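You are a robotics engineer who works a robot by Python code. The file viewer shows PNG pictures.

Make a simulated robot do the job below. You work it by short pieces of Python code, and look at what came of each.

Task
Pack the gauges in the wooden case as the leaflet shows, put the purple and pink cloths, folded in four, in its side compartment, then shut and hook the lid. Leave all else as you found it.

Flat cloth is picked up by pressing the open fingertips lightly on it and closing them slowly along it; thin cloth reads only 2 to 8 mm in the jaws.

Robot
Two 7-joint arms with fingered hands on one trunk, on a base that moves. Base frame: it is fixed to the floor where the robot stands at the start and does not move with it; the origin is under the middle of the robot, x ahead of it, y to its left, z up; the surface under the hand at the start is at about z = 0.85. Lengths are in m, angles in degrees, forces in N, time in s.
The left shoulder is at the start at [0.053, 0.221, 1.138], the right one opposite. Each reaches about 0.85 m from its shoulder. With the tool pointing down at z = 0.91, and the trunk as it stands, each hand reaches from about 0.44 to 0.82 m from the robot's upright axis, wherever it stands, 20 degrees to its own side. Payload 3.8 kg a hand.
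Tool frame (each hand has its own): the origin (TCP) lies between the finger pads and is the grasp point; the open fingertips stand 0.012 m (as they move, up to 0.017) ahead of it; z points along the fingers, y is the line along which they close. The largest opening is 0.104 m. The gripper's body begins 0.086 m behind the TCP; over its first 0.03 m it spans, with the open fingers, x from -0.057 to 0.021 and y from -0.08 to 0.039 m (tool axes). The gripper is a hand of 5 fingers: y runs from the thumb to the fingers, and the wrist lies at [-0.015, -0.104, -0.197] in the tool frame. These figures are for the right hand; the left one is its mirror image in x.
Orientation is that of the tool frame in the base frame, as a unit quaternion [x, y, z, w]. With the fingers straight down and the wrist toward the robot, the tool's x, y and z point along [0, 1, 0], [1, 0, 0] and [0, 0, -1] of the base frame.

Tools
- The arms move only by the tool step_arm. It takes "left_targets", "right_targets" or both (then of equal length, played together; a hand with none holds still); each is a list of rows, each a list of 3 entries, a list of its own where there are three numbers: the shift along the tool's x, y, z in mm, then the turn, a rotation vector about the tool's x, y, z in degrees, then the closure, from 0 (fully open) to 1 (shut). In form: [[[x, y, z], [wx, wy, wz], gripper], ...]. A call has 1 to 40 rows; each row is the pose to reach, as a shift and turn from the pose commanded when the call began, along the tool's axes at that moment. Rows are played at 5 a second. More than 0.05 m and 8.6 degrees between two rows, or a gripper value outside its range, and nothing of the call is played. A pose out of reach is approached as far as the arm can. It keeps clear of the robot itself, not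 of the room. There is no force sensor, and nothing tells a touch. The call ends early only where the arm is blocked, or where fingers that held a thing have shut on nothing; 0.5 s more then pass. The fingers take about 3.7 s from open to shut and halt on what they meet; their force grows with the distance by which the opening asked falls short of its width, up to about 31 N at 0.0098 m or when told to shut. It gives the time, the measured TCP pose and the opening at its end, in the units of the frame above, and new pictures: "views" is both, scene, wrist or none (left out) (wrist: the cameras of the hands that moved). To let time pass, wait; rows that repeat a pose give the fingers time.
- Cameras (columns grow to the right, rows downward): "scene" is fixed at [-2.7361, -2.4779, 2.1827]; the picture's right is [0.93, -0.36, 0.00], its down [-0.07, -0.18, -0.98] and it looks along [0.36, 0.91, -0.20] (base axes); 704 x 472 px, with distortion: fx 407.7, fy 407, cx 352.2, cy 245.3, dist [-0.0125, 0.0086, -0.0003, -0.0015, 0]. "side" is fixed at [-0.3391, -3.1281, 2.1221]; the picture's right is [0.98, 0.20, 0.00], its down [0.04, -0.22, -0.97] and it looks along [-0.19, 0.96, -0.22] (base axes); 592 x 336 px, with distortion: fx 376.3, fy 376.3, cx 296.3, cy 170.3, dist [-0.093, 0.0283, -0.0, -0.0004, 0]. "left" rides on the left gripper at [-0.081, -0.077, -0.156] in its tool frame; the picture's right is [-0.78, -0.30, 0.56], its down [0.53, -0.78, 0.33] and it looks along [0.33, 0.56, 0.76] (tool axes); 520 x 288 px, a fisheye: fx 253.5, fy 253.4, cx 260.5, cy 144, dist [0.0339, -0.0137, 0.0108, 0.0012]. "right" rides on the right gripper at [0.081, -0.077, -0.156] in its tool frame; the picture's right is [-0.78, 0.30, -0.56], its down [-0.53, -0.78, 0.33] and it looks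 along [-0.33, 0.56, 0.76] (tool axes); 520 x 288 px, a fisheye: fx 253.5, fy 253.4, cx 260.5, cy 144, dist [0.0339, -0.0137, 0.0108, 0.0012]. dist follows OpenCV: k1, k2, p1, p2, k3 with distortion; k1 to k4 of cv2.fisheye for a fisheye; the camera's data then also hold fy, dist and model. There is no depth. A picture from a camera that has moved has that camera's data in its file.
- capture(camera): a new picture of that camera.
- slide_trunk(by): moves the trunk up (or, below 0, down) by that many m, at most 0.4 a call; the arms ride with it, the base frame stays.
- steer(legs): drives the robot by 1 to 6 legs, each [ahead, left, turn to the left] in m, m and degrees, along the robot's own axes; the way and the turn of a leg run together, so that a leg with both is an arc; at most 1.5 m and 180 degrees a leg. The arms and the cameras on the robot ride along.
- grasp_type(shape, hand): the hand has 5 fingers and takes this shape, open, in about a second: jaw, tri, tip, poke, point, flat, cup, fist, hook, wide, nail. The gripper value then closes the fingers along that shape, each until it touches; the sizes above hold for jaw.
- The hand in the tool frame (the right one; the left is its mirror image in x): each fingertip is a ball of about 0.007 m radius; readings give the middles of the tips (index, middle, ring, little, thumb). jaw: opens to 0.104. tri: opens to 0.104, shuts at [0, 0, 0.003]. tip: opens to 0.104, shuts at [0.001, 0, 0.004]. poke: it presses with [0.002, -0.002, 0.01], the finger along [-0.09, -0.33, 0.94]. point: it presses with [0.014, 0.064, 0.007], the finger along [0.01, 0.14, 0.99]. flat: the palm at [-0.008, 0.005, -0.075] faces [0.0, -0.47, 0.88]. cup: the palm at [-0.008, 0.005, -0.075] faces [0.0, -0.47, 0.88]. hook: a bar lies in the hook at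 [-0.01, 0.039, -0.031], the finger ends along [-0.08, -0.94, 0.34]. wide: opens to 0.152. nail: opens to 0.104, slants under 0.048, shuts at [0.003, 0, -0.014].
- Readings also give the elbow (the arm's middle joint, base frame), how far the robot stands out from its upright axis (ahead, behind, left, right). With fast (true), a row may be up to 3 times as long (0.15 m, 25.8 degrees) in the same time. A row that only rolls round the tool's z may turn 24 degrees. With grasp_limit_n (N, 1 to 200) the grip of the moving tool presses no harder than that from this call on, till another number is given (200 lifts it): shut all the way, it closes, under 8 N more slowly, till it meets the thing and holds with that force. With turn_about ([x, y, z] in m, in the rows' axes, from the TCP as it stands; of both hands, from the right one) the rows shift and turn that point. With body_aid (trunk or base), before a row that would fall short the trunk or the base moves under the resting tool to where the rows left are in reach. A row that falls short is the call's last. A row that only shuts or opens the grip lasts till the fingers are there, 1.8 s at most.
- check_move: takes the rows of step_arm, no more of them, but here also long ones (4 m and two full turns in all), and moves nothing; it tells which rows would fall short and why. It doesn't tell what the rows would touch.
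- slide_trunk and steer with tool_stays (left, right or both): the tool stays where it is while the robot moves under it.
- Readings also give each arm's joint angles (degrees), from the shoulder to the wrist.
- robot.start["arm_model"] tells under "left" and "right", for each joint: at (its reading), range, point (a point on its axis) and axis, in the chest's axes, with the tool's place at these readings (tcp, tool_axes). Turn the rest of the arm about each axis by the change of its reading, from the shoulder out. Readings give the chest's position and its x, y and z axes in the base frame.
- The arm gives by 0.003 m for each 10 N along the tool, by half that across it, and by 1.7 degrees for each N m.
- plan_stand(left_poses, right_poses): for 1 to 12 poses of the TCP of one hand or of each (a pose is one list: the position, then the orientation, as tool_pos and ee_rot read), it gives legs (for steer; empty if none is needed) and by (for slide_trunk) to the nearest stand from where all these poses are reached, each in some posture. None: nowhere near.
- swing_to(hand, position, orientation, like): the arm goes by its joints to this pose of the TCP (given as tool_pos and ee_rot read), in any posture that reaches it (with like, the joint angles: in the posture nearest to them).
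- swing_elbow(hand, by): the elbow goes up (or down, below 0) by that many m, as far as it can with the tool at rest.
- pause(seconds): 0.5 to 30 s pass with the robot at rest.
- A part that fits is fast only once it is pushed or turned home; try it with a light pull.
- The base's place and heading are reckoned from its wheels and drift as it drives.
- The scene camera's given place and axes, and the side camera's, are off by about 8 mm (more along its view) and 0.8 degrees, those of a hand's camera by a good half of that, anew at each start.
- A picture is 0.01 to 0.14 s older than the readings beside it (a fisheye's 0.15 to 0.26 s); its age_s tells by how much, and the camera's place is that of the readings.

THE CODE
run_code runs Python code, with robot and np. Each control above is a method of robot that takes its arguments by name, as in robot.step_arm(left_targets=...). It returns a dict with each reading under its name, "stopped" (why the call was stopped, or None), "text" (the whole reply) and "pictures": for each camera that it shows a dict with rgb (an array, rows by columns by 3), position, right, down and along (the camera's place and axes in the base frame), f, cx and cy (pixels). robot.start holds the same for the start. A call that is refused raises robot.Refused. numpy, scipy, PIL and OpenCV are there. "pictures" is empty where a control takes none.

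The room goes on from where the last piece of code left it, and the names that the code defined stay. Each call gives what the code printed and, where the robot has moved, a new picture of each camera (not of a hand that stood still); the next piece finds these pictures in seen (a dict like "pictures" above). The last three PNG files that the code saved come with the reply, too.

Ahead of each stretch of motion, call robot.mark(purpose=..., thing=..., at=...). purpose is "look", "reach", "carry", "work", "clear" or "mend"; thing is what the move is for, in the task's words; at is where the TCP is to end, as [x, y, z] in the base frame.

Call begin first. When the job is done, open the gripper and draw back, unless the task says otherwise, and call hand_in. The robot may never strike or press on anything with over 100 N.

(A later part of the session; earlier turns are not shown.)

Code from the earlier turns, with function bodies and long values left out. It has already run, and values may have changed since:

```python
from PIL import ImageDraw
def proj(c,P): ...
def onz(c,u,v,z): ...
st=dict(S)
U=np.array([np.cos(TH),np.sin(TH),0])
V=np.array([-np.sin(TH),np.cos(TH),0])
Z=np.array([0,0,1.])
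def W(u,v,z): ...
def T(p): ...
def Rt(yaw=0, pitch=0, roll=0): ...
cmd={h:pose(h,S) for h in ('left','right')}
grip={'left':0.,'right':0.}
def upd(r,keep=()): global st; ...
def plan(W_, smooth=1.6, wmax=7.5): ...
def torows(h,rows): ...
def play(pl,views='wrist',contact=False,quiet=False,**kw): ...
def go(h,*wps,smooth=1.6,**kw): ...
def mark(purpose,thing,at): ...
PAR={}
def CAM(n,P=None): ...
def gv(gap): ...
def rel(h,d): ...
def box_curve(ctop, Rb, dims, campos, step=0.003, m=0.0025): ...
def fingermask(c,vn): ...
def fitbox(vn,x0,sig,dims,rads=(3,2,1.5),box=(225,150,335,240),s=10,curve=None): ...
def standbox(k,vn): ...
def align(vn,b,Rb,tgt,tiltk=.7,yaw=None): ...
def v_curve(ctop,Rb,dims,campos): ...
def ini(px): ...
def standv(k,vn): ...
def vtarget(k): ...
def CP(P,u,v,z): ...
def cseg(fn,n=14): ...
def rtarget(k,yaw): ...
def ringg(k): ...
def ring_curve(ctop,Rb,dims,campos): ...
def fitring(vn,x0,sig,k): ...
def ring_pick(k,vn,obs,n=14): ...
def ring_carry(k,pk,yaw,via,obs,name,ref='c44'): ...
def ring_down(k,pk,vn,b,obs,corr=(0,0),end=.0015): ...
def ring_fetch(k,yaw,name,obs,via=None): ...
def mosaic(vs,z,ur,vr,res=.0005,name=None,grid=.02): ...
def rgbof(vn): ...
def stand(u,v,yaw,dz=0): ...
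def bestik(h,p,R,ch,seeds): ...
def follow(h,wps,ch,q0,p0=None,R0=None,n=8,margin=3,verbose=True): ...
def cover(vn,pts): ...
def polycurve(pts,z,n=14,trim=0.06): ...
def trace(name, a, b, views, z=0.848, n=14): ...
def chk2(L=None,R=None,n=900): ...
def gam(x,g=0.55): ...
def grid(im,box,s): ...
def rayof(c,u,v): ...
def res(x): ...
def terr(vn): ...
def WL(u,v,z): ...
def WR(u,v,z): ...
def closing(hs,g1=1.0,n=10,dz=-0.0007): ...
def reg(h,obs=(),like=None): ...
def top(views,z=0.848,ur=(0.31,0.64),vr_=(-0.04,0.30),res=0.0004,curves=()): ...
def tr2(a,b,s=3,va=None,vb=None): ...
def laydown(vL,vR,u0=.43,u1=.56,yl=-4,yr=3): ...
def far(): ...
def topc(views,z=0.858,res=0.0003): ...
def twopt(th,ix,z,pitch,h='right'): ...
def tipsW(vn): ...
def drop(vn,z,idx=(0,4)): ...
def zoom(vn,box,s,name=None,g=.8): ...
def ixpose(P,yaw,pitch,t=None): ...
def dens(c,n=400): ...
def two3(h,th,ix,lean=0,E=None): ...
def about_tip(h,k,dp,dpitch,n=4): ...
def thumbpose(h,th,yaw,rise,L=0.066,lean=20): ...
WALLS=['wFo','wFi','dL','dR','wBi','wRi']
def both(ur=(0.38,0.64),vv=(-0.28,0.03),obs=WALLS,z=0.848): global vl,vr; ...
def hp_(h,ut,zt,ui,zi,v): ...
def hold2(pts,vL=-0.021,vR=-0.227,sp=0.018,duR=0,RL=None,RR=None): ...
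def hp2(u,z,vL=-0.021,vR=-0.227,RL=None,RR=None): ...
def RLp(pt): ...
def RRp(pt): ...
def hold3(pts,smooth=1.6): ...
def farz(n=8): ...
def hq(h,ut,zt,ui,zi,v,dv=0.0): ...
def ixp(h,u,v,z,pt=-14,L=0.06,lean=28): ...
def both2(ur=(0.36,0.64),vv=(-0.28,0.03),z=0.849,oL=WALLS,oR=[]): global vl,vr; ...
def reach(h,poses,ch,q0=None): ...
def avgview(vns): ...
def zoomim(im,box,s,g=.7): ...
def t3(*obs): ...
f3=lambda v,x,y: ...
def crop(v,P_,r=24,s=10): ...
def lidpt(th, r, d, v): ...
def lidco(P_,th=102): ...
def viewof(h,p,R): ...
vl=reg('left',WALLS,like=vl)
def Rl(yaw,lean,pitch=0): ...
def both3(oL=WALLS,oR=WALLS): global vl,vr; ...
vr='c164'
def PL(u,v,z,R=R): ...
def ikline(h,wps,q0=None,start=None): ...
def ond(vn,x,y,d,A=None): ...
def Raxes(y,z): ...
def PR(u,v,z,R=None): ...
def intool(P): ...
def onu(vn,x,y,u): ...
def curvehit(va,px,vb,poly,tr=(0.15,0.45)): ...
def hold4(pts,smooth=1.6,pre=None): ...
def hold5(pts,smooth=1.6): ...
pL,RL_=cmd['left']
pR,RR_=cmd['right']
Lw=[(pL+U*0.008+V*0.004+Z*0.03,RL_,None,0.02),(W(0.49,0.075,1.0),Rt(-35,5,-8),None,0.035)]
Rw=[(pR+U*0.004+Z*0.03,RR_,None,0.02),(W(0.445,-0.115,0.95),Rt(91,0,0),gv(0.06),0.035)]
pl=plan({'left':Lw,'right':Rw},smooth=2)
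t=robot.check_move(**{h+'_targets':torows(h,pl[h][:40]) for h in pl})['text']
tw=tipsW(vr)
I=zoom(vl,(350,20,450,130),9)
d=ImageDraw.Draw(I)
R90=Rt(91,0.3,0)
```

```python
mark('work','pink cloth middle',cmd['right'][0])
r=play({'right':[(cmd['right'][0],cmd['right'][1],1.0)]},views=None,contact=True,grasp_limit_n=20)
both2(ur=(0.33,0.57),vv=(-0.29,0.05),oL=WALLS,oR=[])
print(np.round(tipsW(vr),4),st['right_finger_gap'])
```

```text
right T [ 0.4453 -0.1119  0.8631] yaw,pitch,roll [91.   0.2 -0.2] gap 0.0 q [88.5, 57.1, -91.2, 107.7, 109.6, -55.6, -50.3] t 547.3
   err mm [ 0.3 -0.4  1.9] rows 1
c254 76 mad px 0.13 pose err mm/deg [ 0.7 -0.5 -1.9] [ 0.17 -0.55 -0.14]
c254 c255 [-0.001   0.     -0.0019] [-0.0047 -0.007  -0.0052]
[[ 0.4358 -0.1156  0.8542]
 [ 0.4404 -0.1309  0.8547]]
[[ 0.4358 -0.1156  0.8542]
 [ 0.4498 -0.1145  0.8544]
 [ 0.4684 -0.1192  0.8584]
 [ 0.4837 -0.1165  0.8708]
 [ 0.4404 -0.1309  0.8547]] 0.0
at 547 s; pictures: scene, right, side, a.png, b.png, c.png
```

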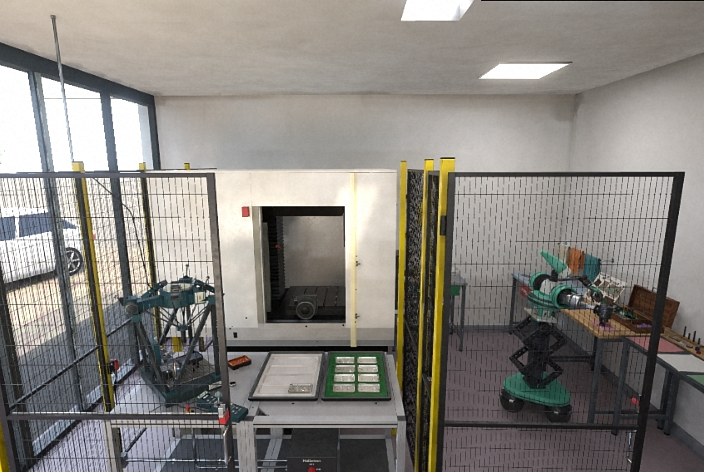

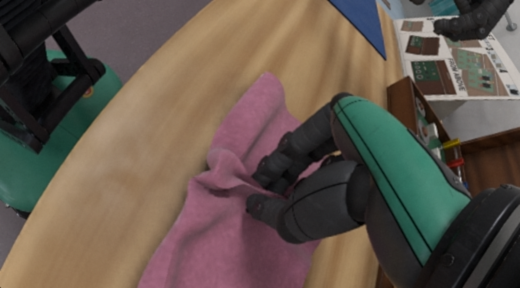

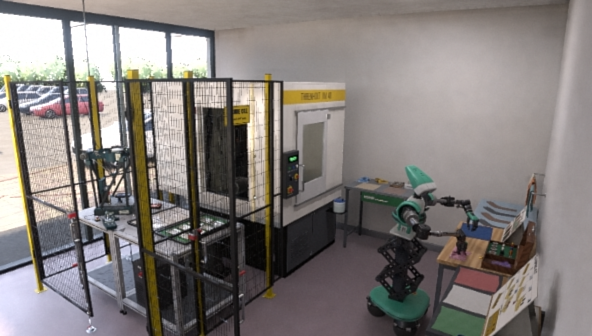

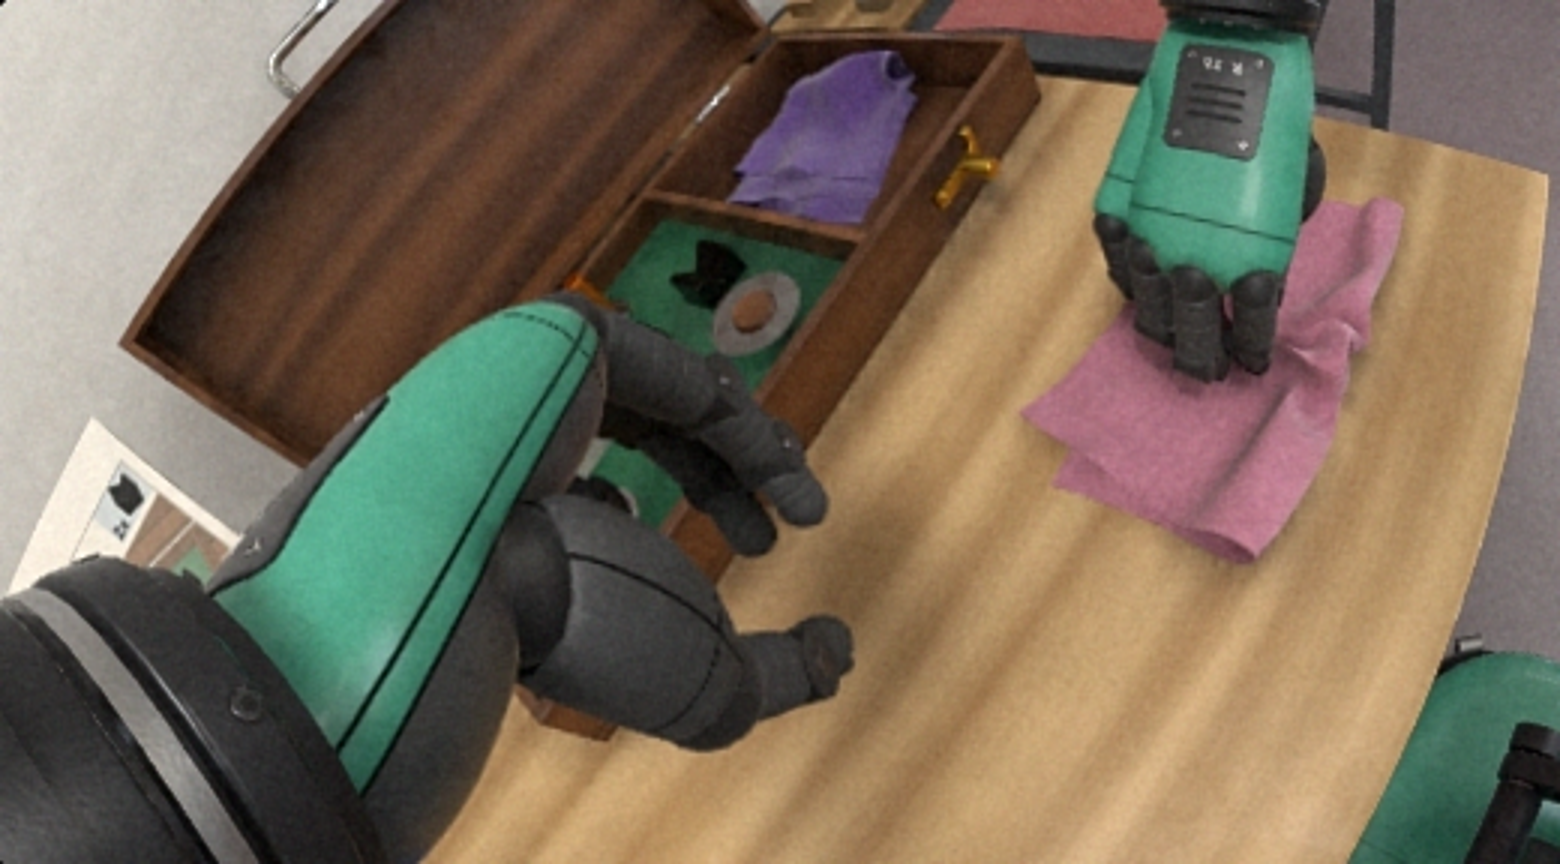

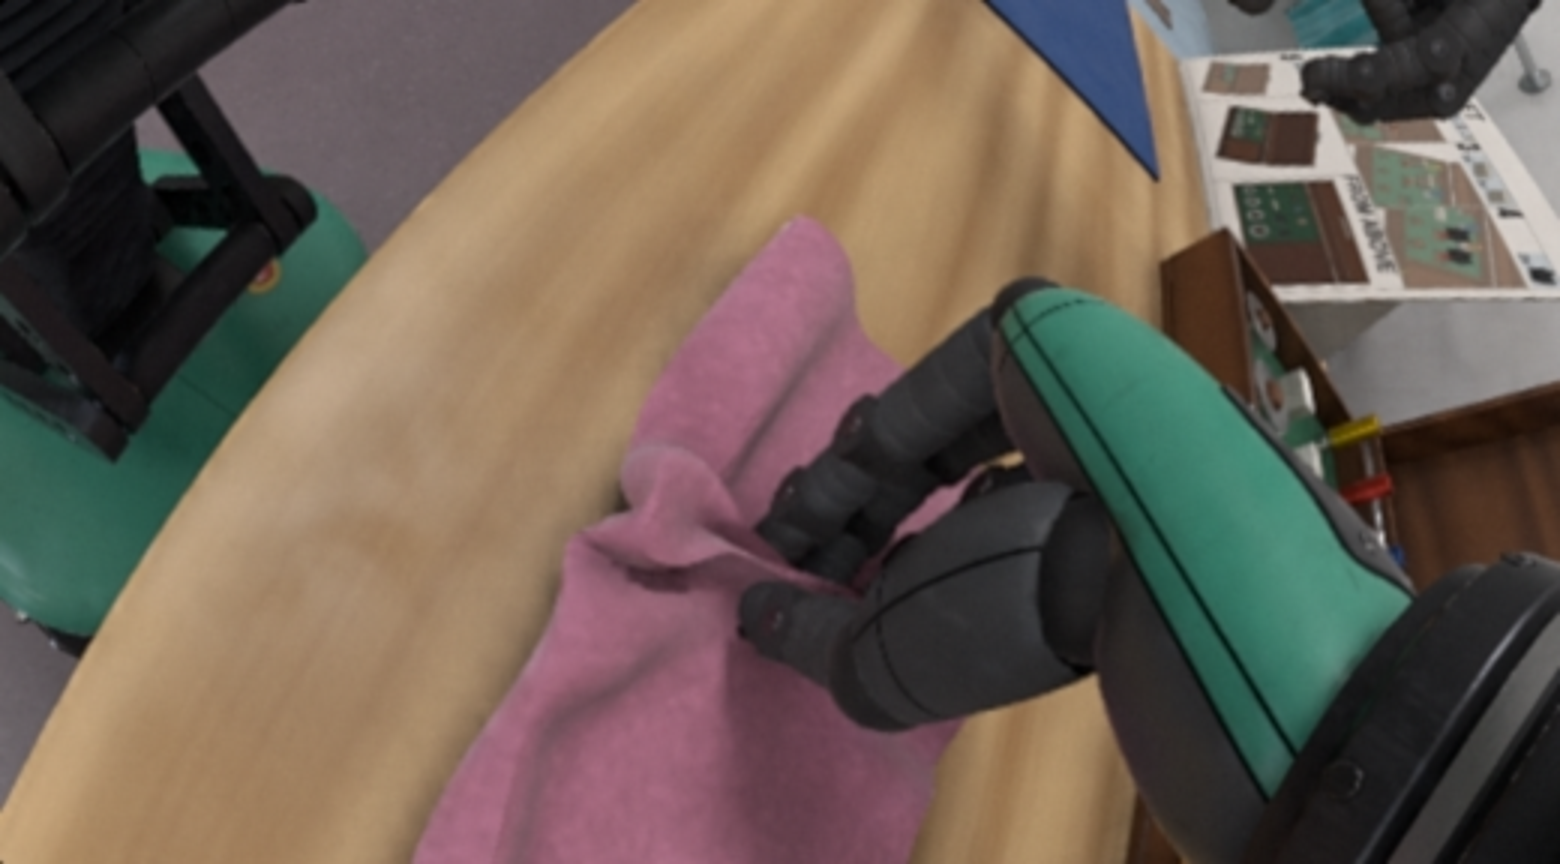

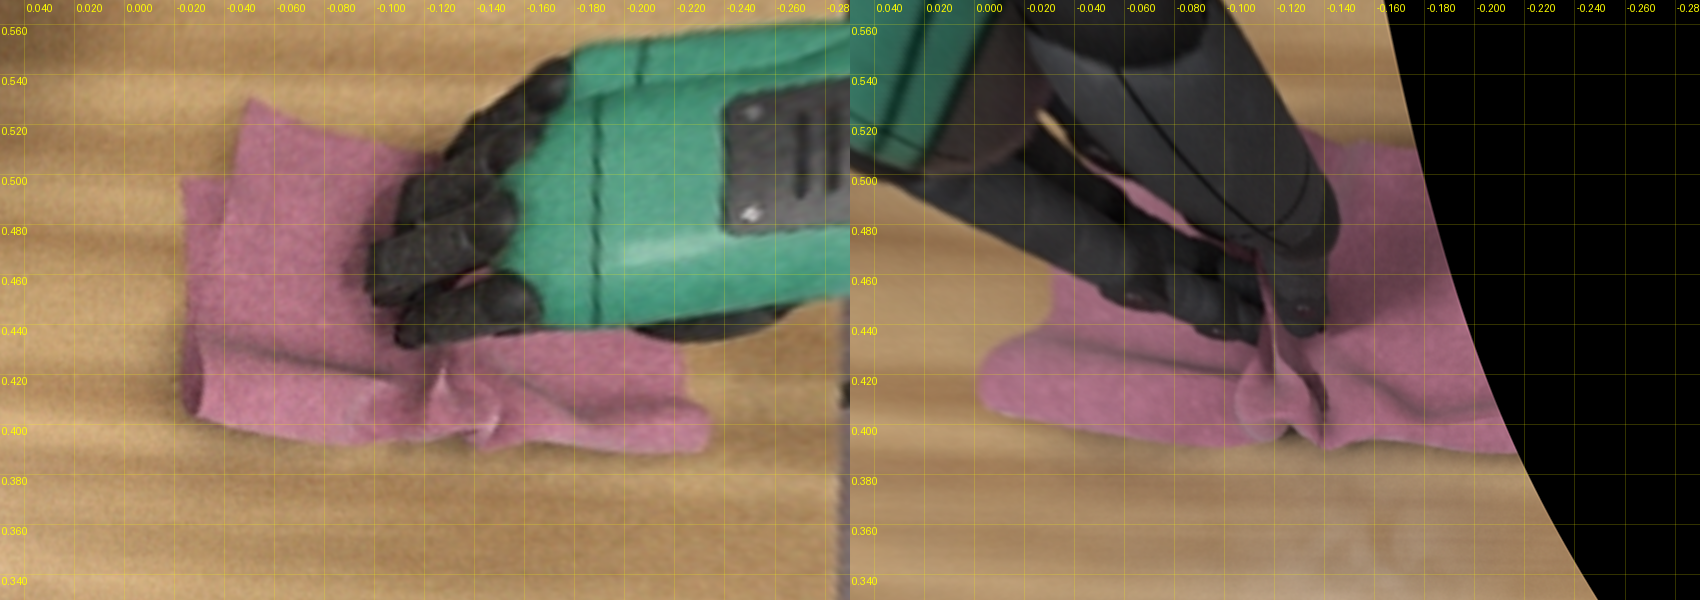

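```python
p,Rc=cmd['right']
mark('carry','pink cloth',p+Z*0.17)
r=go('right',(p+Z*0.012,Rc,1.0,0.006),(p+Z*0.047,Rc,1.0,0.012),views=None,smooth=1.0)
both2(ur=(0.33,0.57),vv=(-0.29,0.05),oL=WALLS,oR=[])
print(np.round(tipsW(vr),4),st['right_finger_gap'])
```

```text
right T [ 0.4447 -0.1117  0.9076] yaw,pitch,roll [91.   0.1 -0.1] gap 0.0 q [91.7, 58.0, -87.7, 109.4, 111.6, -60.3, -47.1] t 548.8
   err mm [-0.3 -0.2 -0.6] rows 6
c256 74 mad px 0.13 pose err mm/deg [ 0.5 -0.5 -2. ] [ 0.13 -0.53 -0.13]
c256 c257 [-0.0011  0.0001 -0.002 ] [-0.0047 -0.007  -0.0052]
[[ 0.4341 -0.1147  0.898 ]
 [ 0.4387 -0.1294  0.8994]]
[[ 0.4341 -0.1147  0.898 ]
 [ 0.4515 -0.1164  0.8995]
 [ 0.4678 -0.119   0.9029]
 [ 0.4831 -0.1163  0.9152]
 [ 0.4387 -0.1294  0.8994]] 0.0
at 549 s; pictures: scene, right, side, a.png, b.png, c.png
```

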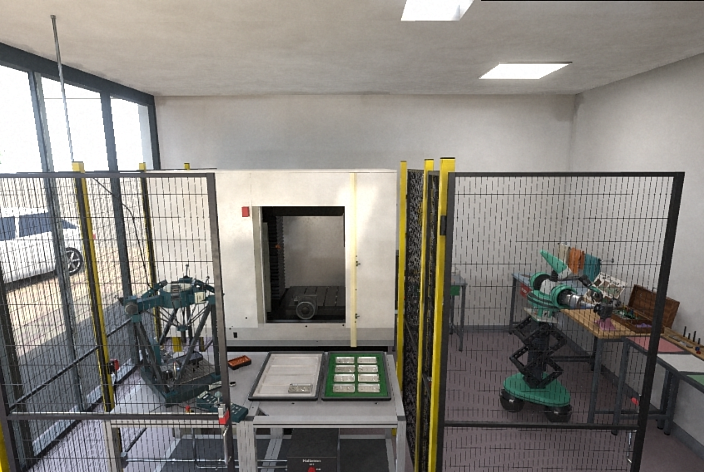

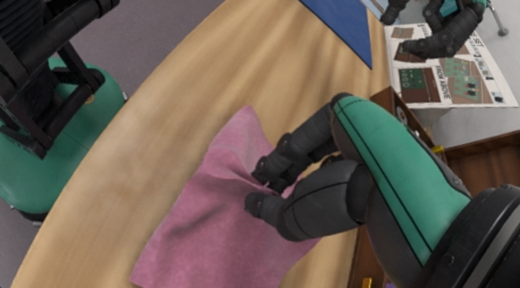

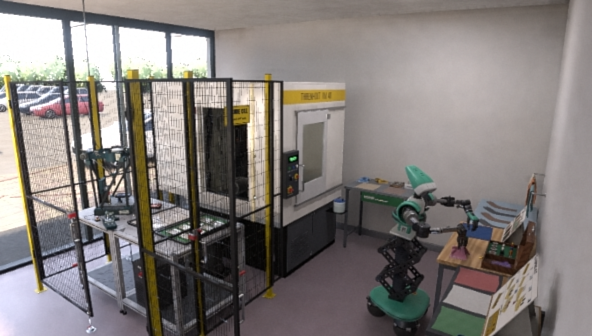

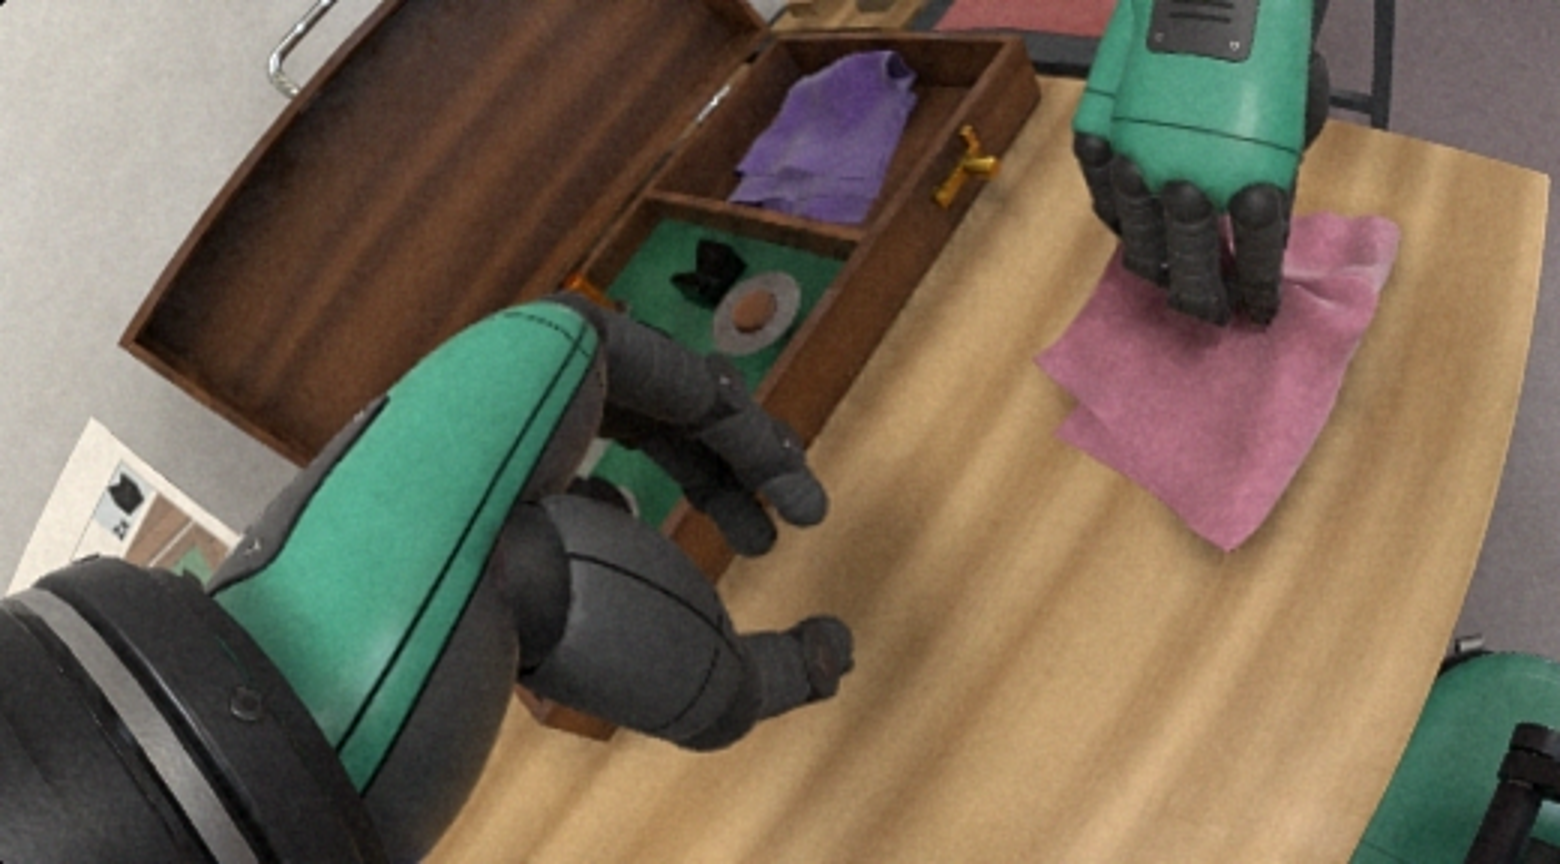

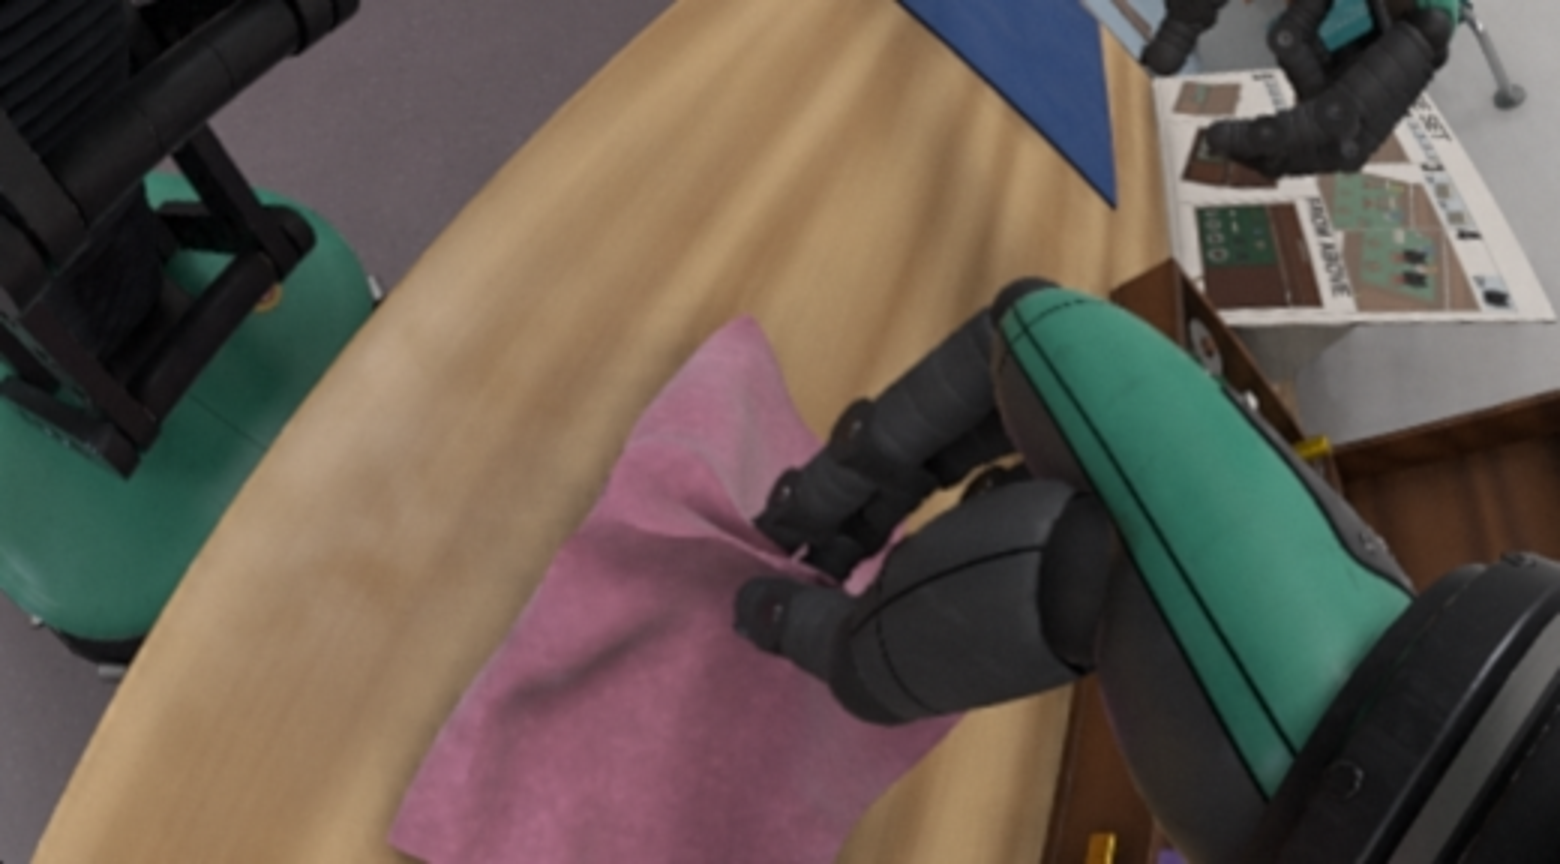

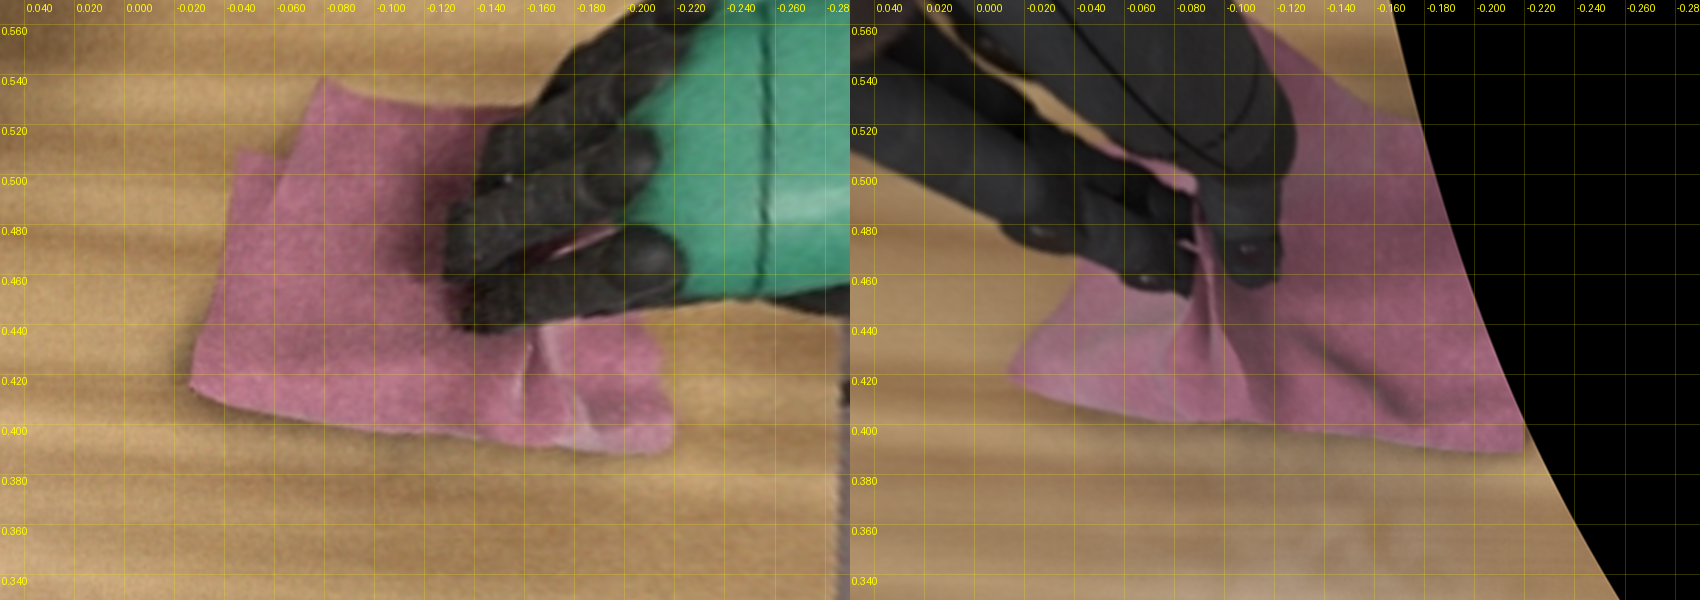

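```python
p,Rc=cmd['right']
r=go('right',(p+Z*0.045,Rc,1.0,0.012),views=None,smooth=1.0)
both3(oR=[]);farz()
print(np.round(tipsW(vr),4),st['right_finger_gap'])
zoom(vl,(320,40,480,200),6,'a.png')
```

```text
right T [ 0.445  -0.112   0.9528] yaw,pitch,roll [91.   0.1 -0.1] gap 0.0 q [96.1, 58.1, -85.8, 109.6, 114.7, -64.5, -44.8] t 550.1
   err mm [ 0.3 -0.3  0.2] rows 5
c258 75 mad px 0.15 pose err mm/deg [ 0.5 -0.6 -2. ] [ 0.15 -0.56 -0.11]
c258 c259 [-0.0011  0.     -0.002 ] [-0.0047 -0.007  -0.0052]
[[0.4988 0.0565 0.9961]
 [0.4732 0.0859 0.9933]] [[ 0.4344 -0.115   0.9432]
 [ 0.4391 -0.1297  0.9446]]
[[ 0.4344 -0.115   0.9432]
 [ 0.4518 -0.1167  0.9447]
 [ 0.4672 -0.1192  0.9471]
 [ 0.4834 -0.1166  0.9604]
 [ 0.4391 -0.1297  0.9446]] 0.0
at 550 s; pictures: scene, right, side, b.png, f.png, a.png
```

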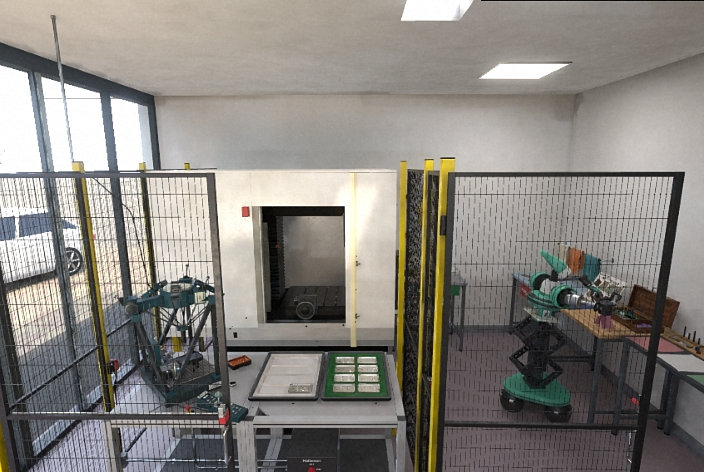

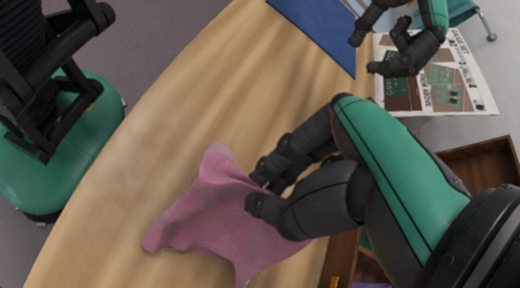

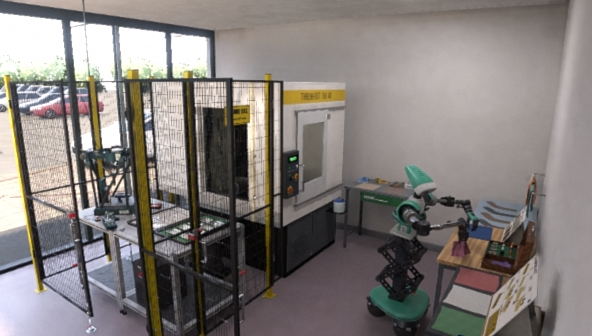

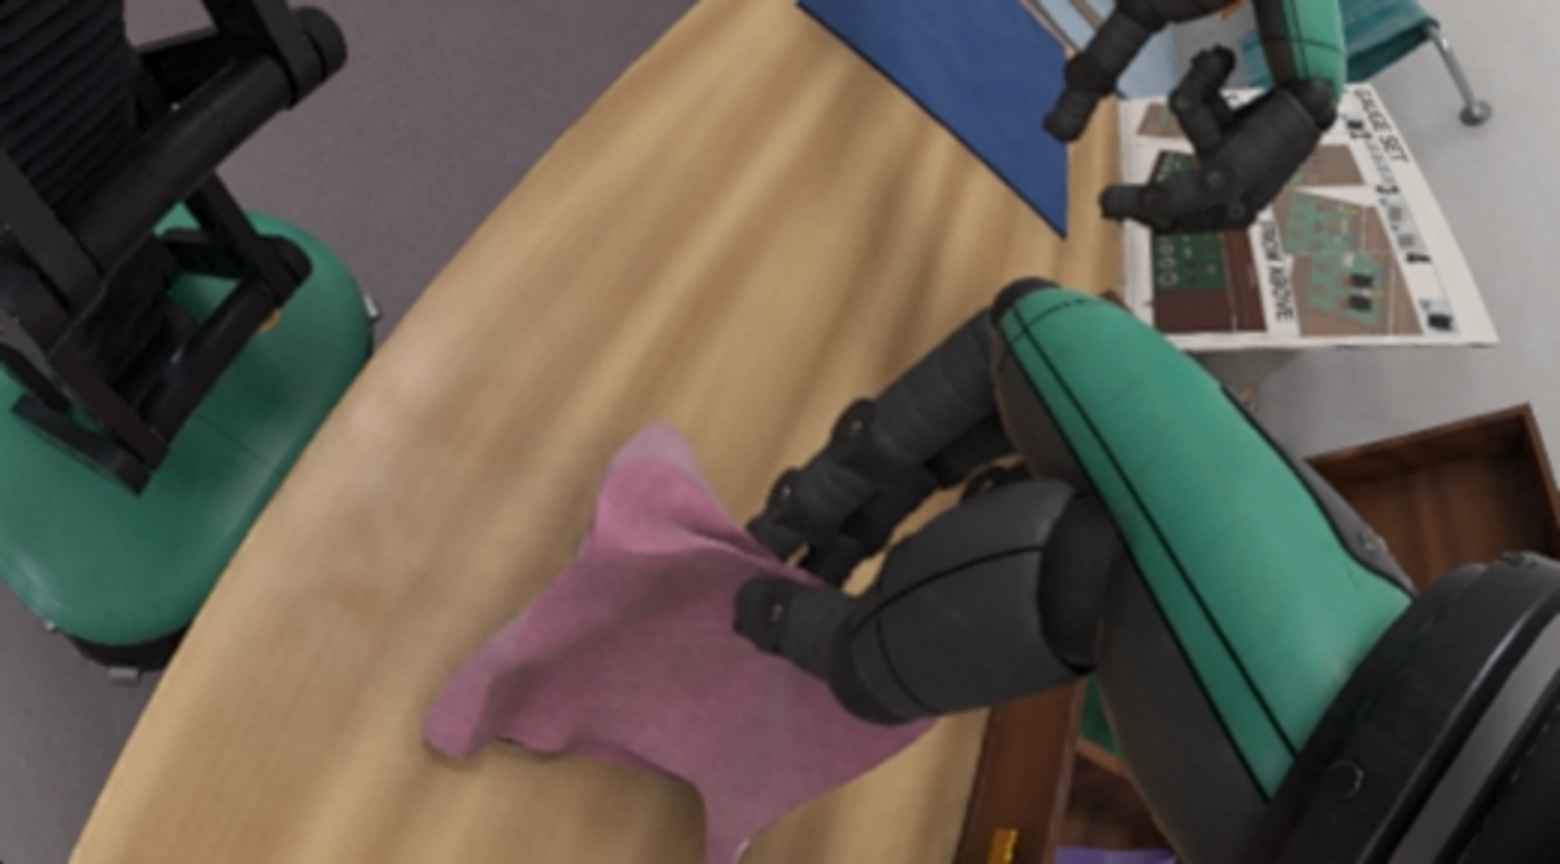

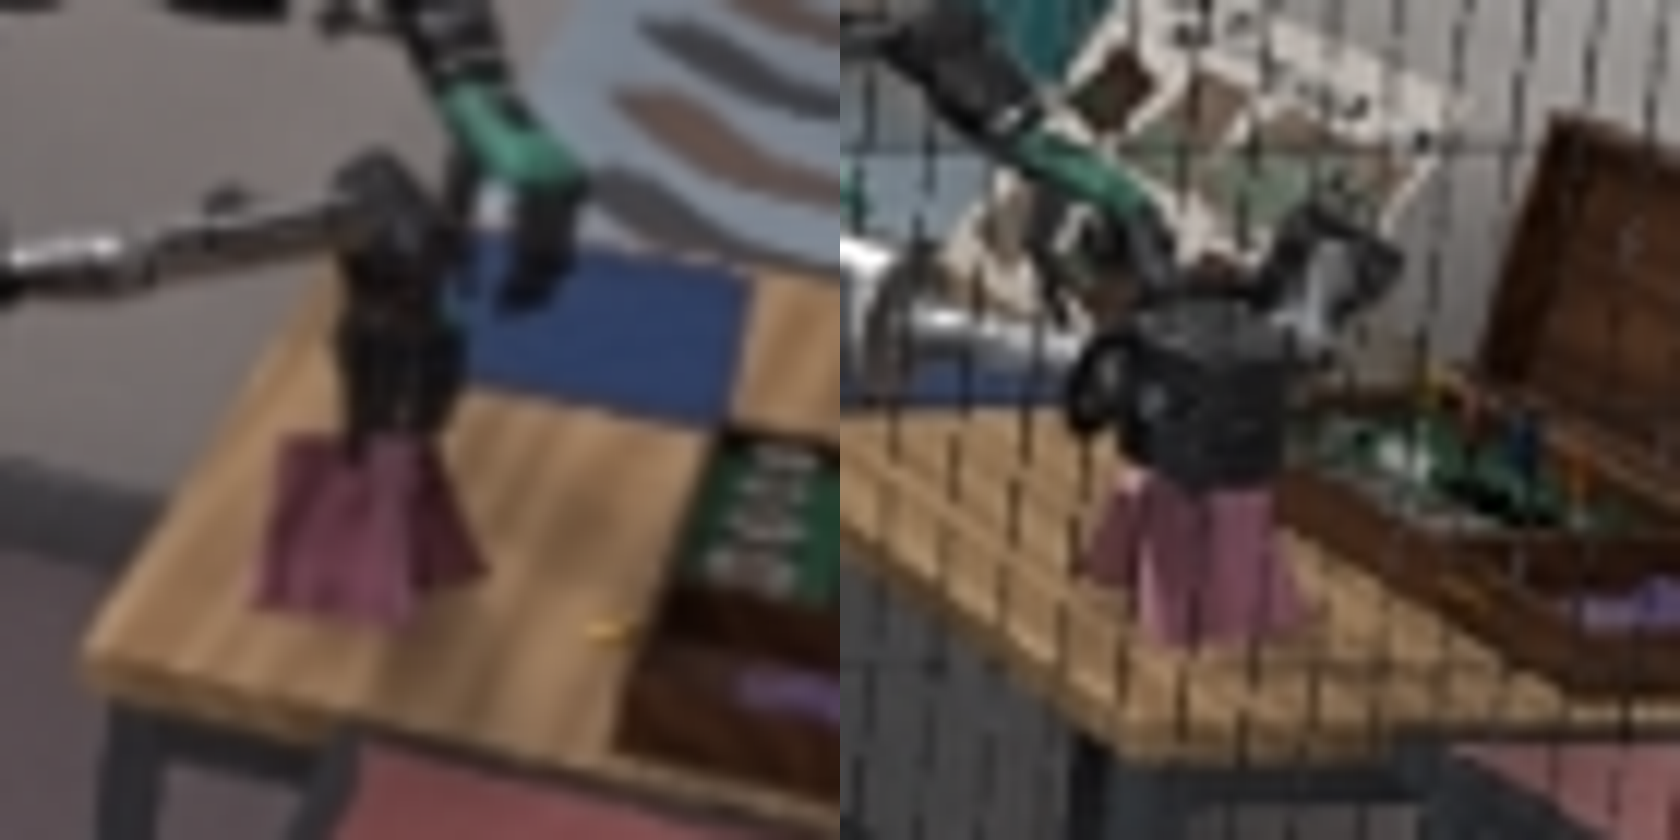

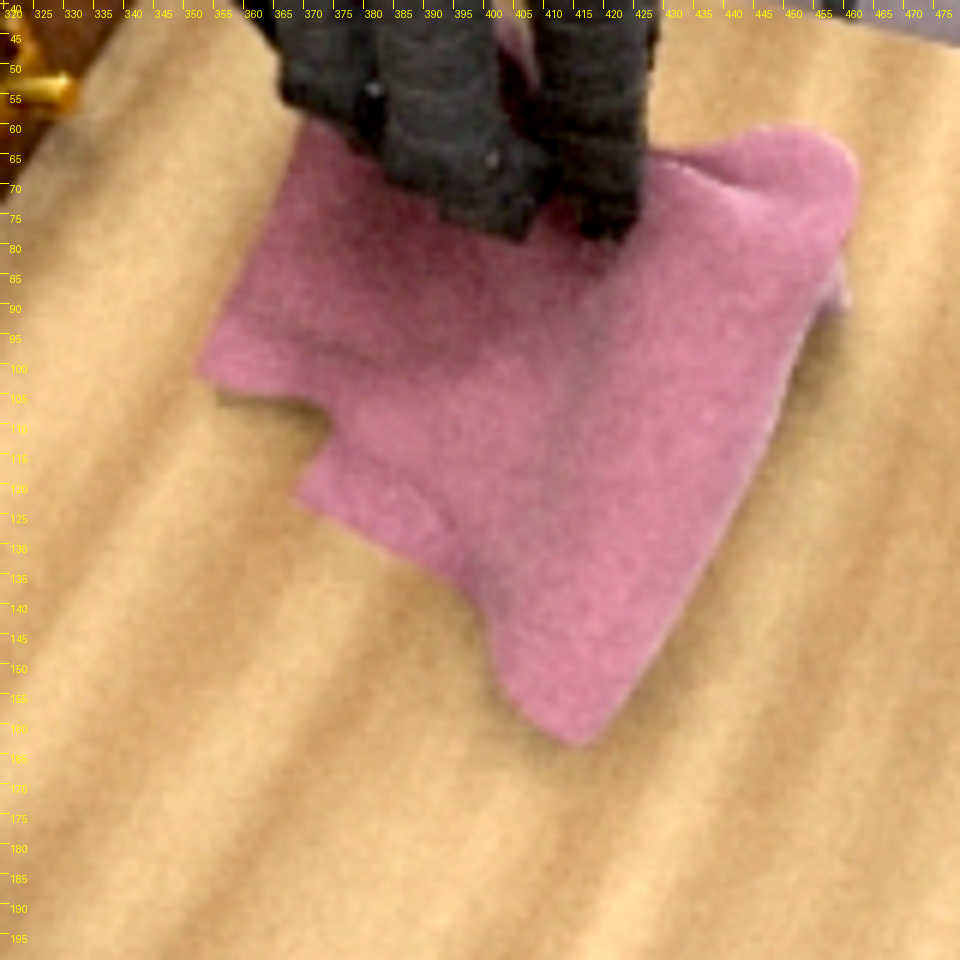

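```python
for px in ((368.5,122.5),(352.5,101.5),(416,163),(461,90),(395,136)):
    print(px,[np.round(T(onz(CAM(vl),*px,z)),3) for z in (0.849,0.86)])
print(np.linalg.norm(T(onz(CAM(vl),368.5,122.5,0.849))-np.array([0.442,-0.122,0.944])),np.hypot(0.1265-0.028,0.055))
zoom(vr,(130,130,320,288),6,'b.png')
```

```text
(368.5, 122.5) [array([ 0.502, -0.086,  0.849]), array([ 0.498, -0.08 ,  0.86 ])]
(352.5, 101.5) [array([ 0.541, -0.112,  0.849]), array([ 0.535, -0.106,  0.86 ])]
(416, 163) [array([ 0.418, -0.054,  0.849]), array([ 0.417, -0.049,  0.86 ])]
(461, 90) [array([ 0.392, -0.186,  0.849]), array([ 0.392, -0.176,  0.86 ])]
(395, 136) [array([ 0.458, -0.079,  0.849]), array([ 0.456, -0.074,  0.86 ])]
0.11798803139955746 0.11281511423563778
at 550 s; pictures: b.png
```

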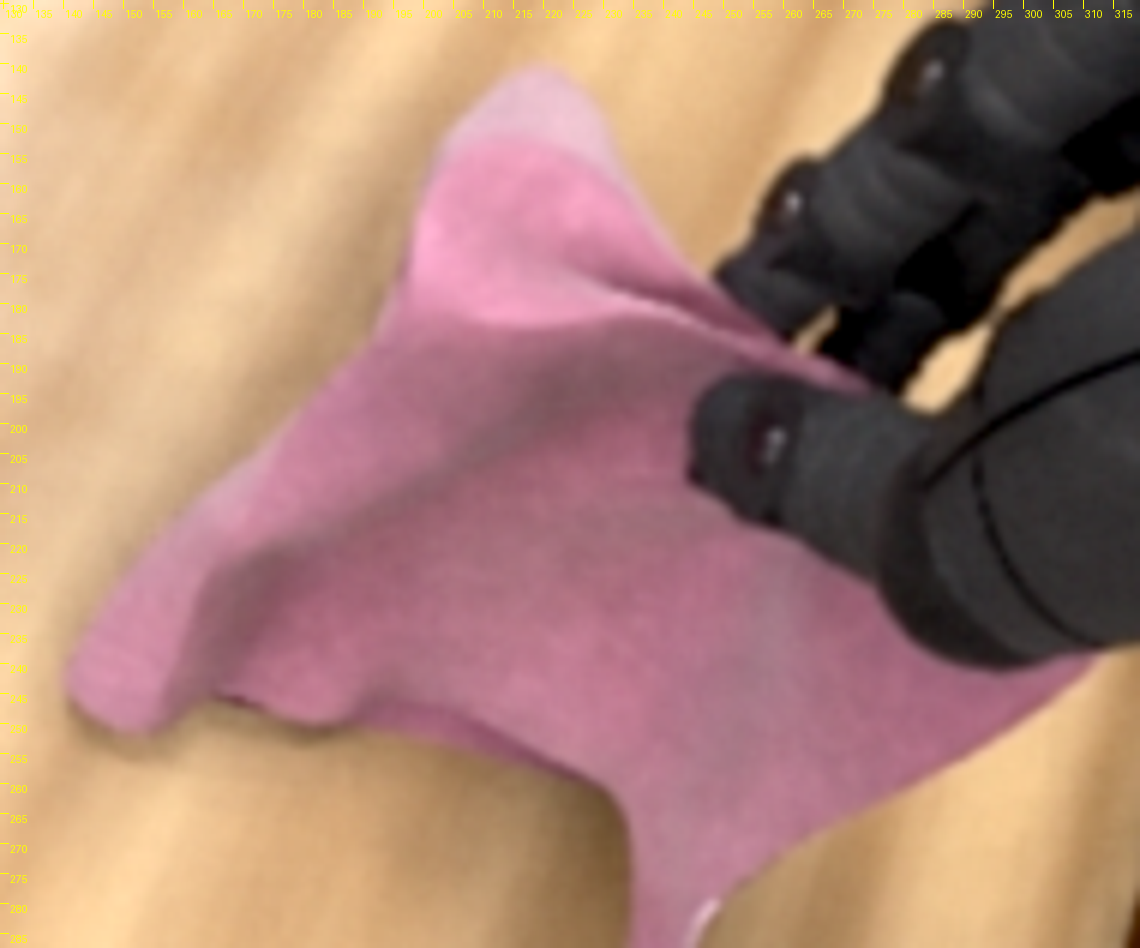

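```python
p,Rc=cmd['right']
mark('carry','pink cloth',W(0.445,-0.112,1.04))
r=go('right',(W(0.445,-0.112,1.04),Rc,1.0,0.02),views=None,smooth=1.6)
both3(oR=[]);farz()
print(np.round(tipsW(vr),4),st['right_finger_gap'])
print(st['robot x, y, heading'],st['stands out'],PAR['b2'])
```

```text
right T [ 0.4454 -0.1118  1.0401] yaw,pitch,roll [91.   0.  -0.1] gap 0.0 q [104.4, 56.2, -81.1, 106.8, 120.6, -73.3, -40.4] t 552.1
   err mm [0.4 0.2 0.1] rows 6
c260 76 mad px 0.13 pose err mm/deg [ 0.3 -0.6 -2. ] [ 0.14 -0.6  -0.09]
c260 c261 [-0.0013  0.     -0.002 ] [-0.0047 -0.007  -0.0052]
[[0.4986 0.0564 0.996 ]
 [0.473  0.0858 0.9932]] [[ 0.4348 -0.1149  1.0305]
 [ 0.4394 -0.1296  1.0319]]
[[ 0.4348 -0.1149  1.0305]
 [ 0.4522 -0.1165  1.032 ]
 [ 0.4676 -0.1191  1.0344]
 [ 0.4838 -0.1164  1.0477]
 [ 0.4394 -0.1296  1.0319]] 0.0
[0.0041, -0.0012, -21.0] [0.55, 0.34, 0.52, 0.52] [-0.0014  0.0013  0.0009]
at 553 s; pictures: scene, right, side, a.png, b.png, f.png
```

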